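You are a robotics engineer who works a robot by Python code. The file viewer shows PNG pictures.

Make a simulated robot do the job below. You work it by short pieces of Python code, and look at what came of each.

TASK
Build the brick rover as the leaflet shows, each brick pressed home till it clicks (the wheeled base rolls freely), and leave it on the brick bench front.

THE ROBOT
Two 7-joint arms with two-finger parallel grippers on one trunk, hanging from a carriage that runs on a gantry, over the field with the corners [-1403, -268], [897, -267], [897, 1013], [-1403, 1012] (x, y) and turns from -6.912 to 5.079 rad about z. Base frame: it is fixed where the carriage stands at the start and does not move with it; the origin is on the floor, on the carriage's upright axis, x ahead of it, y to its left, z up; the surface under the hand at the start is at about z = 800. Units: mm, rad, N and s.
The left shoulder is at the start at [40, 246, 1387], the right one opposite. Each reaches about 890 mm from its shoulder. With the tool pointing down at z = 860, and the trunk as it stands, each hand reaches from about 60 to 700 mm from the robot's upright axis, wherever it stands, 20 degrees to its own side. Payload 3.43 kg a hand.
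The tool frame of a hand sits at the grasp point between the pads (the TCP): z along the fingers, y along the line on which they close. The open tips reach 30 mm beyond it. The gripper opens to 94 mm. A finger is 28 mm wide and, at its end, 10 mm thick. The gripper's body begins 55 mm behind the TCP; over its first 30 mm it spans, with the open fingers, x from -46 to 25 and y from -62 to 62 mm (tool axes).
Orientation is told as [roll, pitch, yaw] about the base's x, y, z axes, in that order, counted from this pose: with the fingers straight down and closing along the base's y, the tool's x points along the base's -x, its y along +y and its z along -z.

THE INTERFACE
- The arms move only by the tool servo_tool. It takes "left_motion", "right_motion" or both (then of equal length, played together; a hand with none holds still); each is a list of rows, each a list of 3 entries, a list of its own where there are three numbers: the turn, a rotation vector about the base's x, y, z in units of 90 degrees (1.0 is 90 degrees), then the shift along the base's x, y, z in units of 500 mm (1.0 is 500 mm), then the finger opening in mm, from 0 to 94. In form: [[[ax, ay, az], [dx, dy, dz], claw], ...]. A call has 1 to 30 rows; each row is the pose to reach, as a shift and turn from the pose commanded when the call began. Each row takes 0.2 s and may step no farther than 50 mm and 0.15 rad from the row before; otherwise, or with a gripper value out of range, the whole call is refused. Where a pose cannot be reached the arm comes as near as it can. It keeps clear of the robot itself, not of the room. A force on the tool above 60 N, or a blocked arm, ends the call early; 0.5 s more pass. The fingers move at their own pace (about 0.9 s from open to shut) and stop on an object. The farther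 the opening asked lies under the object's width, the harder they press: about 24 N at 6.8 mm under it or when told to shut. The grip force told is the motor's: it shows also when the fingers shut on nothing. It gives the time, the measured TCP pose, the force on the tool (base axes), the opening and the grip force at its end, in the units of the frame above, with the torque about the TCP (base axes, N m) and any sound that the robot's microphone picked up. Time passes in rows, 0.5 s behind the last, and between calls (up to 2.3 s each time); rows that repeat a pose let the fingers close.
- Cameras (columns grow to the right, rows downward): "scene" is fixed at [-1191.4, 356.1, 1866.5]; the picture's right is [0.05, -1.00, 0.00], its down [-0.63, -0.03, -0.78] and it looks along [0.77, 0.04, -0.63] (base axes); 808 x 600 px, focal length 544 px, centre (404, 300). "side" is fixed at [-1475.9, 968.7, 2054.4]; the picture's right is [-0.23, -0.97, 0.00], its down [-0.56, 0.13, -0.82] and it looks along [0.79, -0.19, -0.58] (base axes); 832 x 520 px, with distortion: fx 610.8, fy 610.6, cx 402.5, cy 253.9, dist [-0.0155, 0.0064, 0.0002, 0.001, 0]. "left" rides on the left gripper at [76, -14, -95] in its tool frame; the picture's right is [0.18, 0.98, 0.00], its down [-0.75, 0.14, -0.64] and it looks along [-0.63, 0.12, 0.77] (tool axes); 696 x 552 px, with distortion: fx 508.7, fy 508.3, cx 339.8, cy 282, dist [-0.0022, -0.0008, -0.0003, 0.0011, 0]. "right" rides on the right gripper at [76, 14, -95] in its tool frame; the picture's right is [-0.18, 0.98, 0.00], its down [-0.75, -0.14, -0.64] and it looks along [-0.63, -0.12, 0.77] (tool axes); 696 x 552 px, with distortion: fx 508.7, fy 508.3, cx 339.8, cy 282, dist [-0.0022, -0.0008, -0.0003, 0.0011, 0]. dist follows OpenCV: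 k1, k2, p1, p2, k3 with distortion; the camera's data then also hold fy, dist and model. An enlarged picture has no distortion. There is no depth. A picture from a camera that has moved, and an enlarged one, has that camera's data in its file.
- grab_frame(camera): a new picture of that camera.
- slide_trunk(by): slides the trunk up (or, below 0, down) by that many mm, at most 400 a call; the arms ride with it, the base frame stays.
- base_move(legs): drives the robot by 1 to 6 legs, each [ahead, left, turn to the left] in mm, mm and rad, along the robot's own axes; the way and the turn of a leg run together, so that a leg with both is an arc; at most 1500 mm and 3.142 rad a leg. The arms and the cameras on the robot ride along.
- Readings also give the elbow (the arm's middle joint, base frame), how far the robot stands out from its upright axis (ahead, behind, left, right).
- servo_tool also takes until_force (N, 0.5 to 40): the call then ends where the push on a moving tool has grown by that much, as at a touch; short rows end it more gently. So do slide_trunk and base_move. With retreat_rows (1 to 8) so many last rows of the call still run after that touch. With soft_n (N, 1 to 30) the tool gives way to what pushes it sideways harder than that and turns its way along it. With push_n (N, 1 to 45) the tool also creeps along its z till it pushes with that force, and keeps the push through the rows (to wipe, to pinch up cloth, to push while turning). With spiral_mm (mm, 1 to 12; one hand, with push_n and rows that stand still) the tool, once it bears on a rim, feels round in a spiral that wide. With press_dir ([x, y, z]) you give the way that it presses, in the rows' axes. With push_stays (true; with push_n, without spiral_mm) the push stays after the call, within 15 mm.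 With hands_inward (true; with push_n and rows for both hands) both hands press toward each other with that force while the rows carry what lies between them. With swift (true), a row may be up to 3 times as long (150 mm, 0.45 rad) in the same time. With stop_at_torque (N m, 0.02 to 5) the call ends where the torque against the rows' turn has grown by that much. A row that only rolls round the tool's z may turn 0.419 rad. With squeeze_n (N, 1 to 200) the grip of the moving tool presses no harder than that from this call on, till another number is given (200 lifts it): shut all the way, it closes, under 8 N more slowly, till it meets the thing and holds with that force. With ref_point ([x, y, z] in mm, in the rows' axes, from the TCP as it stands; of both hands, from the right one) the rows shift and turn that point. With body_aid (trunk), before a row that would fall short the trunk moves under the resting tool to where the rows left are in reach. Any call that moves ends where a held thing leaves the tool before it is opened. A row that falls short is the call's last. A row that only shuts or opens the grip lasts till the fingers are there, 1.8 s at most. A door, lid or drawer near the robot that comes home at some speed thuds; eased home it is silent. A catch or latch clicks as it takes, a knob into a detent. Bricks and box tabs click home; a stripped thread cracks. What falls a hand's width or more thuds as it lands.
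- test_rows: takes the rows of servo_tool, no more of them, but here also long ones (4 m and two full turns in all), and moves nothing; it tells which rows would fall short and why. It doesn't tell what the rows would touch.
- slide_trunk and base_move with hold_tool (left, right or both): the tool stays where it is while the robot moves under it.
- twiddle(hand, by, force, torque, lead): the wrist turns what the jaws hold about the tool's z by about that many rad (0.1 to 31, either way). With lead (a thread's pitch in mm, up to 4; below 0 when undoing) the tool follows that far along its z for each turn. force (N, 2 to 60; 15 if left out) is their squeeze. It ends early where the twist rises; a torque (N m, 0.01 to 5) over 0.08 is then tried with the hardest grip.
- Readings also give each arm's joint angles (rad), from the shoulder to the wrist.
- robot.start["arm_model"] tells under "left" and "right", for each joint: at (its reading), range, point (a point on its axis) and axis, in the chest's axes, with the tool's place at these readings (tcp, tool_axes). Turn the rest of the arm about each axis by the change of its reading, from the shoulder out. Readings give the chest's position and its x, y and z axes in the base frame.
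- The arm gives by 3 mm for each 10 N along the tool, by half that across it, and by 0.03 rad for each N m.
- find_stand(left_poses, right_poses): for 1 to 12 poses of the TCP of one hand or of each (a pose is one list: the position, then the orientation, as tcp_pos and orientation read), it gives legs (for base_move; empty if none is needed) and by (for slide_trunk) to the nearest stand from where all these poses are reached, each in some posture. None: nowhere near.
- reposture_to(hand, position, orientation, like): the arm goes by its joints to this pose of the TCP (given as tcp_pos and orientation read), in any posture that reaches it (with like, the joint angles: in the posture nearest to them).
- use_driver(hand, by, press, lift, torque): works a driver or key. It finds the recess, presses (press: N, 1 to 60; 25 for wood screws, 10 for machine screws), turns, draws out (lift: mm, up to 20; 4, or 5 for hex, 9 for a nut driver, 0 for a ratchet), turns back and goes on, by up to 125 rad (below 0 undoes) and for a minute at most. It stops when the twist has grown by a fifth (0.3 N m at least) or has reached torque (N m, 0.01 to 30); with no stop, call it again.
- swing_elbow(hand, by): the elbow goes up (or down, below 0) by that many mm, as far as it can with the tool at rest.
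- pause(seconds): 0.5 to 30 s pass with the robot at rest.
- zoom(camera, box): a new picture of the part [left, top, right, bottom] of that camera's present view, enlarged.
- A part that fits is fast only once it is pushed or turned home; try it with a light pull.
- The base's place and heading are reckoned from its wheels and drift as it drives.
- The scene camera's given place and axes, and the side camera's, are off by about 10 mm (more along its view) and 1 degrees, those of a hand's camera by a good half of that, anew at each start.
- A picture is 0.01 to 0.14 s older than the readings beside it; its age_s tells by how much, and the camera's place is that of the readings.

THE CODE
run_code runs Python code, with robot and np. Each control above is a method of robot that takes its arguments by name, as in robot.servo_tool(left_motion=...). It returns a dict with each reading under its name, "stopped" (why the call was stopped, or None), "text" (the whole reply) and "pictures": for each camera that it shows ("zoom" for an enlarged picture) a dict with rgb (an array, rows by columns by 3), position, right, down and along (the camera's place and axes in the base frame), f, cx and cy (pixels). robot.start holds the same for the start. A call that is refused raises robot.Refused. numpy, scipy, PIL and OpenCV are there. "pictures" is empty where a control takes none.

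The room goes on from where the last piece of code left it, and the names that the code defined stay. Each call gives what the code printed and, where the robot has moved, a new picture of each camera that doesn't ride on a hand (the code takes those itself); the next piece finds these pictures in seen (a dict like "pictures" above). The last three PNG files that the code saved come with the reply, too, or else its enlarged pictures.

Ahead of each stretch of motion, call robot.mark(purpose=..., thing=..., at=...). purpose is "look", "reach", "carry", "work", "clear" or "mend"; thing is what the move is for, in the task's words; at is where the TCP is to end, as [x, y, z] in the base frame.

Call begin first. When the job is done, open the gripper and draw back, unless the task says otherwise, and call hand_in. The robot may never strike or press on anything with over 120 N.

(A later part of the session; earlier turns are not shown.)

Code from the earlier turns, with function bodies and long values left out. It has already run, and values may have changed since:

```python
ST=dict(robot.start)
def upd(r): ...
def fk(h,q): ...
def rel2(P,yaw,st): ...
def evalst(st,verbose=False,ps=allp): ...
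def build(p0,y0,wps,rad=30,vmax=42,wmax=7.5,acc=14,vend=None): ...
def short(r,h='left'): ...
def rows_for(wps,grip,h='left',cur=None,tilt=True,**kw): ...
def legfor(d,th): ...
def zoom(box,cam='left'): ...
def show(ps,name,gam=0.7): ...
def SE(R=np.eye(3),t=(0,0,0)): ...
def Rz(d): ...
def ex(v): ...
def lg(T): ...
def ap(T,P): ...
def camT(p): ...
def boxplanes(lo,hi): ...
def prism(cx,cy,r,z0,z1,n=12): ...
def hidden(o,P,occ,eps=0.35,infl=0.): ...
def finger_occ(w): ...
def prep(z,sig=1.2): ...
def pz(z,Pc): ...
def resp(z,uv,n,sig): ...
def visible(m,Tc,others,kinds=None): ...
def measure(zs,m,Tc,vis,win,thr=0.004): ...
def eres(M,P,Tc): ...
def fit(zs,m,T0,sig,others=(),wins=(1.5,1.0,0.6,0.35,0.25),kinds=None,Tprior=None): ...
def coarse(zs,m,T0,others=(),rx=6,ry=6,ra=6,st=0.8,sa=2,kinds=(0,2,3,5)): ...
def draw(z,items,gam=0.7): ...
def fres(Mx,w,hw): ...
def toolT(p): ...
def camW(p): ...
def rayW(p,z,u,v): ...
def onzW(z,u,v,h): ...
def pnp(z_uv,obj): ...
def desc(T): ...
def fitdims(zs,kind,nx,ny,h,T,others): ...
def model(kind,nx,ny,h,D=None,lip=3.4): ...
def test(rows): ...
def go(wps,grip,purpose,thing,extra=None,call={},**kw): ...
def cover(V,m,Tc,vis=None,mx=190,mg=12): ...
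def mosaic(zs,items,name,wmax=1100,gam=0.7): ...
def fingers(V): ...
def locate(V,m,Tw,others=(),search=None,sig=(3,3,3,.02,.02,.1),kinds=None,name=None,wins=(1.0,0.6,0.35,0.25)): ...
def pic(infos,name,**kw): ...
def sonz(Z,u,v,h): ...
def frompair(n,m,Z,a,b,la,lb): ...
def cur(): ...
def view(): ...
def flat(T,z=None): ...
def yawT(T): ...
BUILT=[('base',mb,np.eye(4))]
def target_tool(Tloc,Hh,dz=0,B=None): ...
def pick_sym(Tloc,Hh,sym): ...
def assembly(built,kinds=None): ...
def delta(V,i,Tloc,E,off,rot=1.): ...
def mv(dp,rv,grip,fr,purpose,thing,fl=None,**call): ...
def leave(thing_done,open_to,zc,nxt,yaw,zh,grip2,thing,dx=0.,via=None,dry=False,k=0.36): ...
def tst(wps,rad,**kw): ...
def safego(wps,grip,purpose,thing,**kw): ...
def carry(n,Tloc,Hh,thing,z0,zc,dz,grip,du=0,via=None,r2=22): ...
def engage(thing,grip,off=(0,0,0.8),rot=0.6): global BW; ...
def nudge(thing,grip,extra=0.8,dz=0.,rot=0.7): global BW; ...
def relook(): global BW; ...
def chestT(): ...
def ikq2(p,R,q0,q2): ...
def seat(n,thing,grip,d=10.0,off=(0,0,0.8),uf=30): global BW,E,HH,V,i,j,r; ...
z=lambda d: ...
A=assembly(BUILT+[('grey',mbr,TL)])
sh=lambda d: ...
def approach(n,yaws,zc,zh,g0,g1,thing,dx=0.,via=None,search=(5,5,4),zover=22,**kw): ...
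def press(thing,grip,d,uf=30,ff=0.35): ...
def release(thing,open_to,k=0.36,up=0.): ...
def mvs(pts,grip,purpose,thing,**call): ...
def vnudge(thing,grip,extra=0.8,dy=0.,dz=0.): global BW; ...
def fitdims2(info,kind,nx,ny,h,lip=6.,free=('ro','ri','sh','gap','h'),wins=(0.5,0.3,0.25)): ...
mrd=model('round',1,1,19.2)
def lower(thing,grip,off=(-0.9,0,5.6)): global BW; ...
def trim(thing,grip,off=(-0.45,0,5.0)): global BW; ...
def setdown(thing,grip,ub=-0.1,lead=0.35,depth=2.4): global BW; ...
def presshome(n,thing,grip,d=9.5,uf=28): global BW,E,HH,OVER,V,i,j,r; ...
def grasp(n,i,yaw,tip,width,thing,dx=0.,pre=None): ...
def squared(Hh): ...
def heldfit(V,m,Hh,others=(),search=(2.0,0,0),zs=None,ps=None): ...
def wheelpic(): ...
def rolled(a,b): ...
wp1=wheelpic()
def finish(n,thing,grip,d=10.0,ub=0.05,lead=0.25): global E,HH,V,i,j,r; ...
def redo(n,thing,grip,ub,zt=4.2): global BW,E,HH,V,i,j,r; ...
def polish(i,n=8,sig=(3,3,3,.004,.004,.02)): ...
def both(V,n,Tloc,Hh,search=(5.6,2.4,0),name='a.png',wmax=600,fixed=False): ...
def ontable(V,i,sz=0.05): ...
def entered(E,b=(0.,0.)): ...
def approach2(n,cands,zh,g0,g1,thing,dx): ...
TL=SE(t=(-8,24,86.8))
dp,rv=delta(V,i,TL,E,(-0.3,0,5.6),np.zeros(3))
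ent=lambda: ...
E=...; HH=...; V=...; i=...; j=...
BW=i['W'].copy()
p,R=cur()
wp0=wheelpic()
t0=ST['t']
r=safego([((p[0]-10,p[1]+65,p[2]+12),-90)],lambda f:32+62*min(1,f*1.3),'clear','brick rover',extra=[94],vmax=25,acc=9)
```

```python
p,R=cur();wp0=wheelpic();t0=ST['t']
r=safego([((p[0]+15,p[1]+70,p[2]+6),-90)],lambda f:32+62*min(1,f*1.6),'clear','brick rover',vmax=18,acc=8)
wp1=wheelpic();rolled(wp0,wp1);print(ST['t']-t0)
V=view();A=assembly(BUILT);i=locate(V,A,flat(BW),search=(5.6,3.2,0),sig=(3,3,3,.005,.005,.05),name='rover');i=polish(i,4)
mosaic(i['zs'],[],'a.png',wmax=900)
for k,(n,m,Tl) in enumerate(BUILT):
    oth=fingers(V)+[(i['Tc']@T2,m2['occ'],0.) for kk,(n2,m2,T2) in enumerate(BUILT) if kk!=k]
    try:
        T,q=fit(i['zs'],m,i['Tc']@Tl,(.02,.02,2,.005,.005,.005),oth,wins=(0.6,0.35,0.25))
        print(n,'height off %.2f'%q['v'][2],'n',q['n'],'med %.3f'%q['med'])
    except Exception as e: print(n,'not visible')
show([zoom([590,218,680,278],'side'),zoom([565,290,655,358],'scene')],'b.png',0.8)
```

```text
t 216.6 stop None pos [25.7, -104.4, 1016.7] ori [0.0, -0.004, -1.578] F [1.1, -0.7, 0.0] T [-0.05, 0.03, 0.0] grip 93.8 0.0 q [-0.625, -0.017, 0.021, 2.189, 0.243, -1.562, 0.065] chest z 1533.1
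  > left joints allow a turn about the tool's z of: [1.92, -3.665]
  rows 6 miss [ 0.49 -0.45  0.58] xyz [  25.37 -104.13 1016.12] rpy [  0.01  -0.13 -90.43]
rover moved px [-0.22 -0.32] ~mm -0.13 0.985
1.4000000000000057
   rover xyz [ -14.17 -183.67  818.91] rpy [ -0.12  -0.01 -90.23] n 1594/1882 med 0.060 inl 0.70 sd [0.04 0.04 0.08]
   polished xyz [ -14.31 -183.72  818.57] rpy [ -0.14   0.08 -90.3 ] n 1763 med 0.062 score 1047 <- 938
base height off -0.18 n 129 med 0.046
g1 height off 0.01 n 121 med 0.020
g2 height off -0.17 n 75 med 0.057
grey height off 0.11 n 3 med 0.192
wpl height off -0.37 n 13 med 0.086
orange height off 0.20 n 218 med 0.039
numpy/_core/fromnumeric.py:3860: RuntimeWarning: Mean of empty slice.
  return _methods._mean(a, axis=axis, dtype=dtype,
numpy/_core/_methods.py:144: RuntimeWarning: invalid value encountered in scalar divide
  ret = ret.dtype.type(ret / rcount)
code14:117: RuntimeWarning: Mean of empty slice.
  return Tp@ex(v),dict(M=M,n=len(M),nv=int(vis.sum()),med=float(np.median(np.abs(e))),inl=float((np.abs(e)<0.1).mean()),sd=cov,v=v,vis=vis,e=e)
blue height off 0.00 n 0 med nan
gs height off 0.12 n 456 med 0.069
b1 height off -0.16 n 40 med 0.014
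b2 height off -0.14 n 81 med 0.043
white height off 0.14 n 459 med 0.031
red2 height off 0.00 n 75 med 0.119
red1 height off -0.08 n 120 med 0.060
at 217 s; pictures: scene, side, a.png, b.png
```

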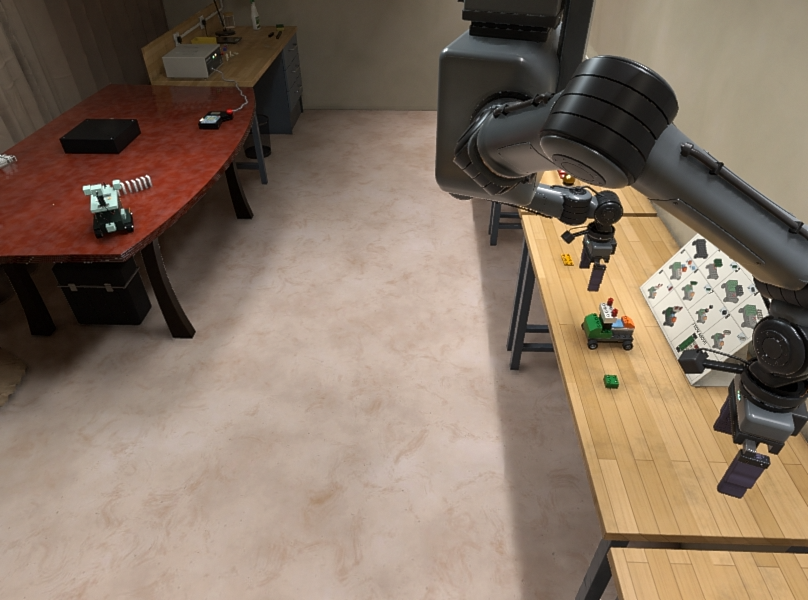

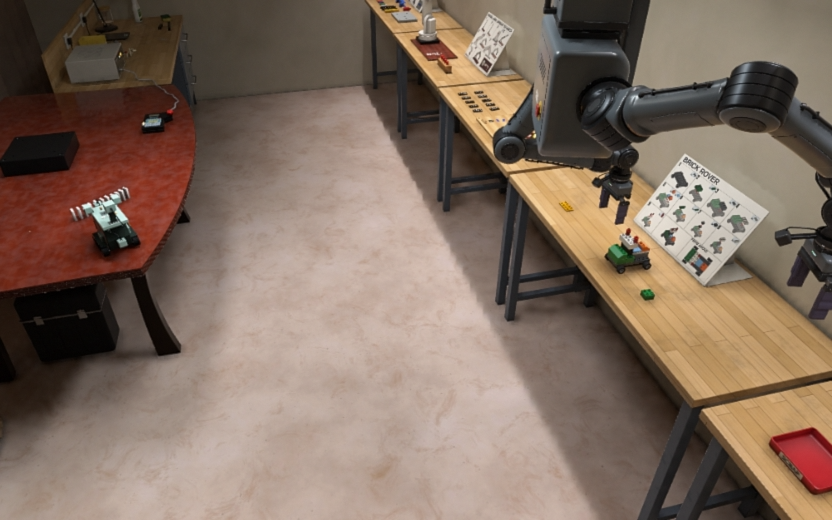

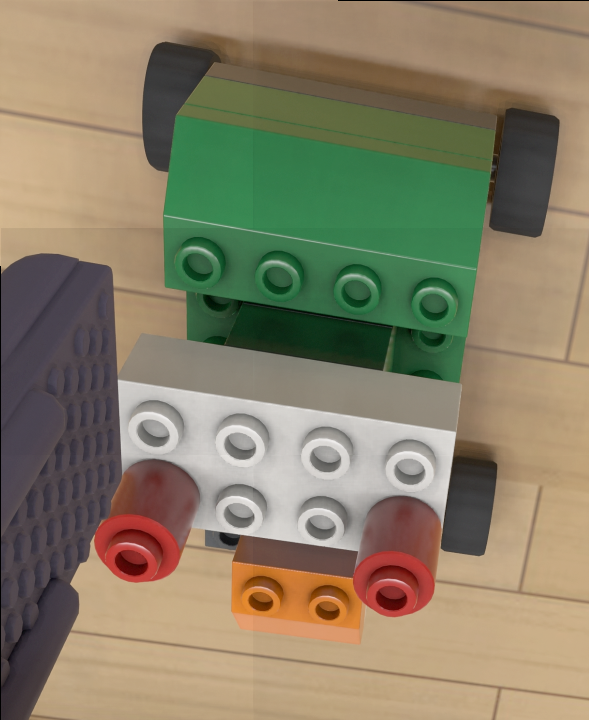

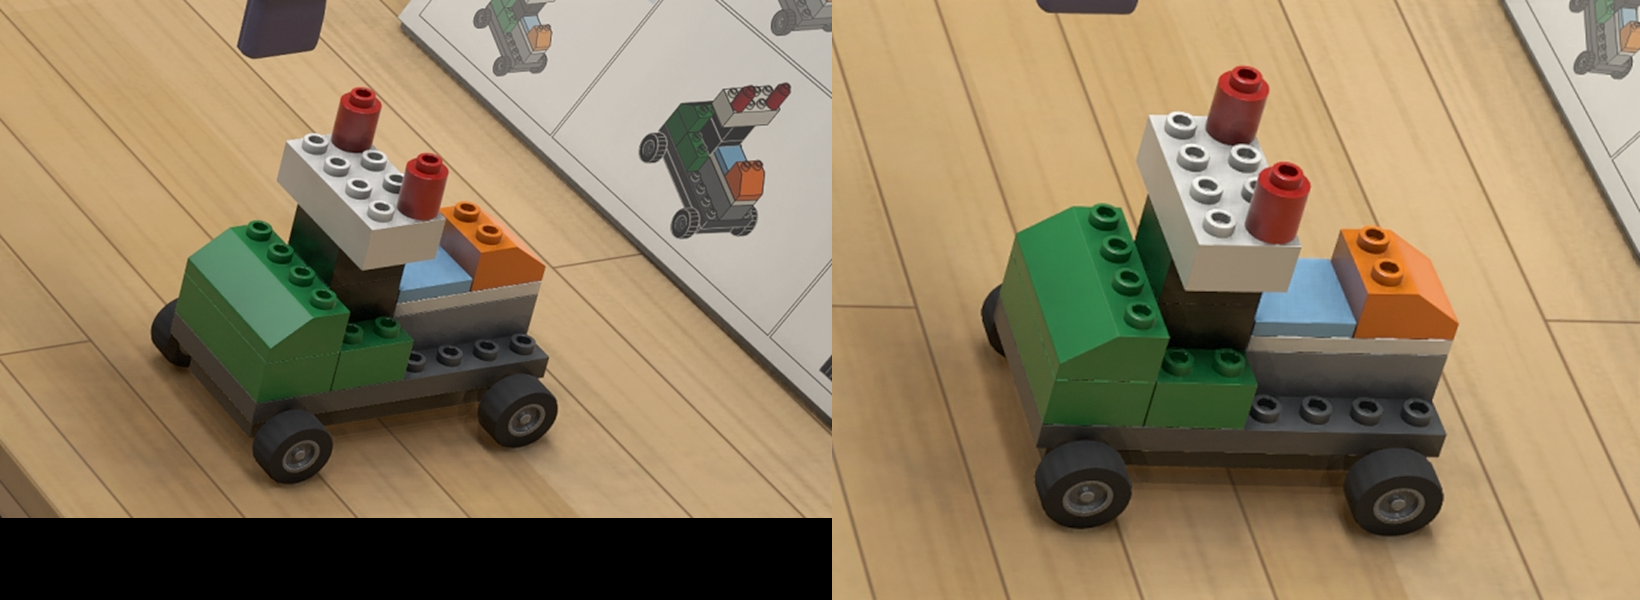

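Request:
hand_in()

```text
Handed in.
```

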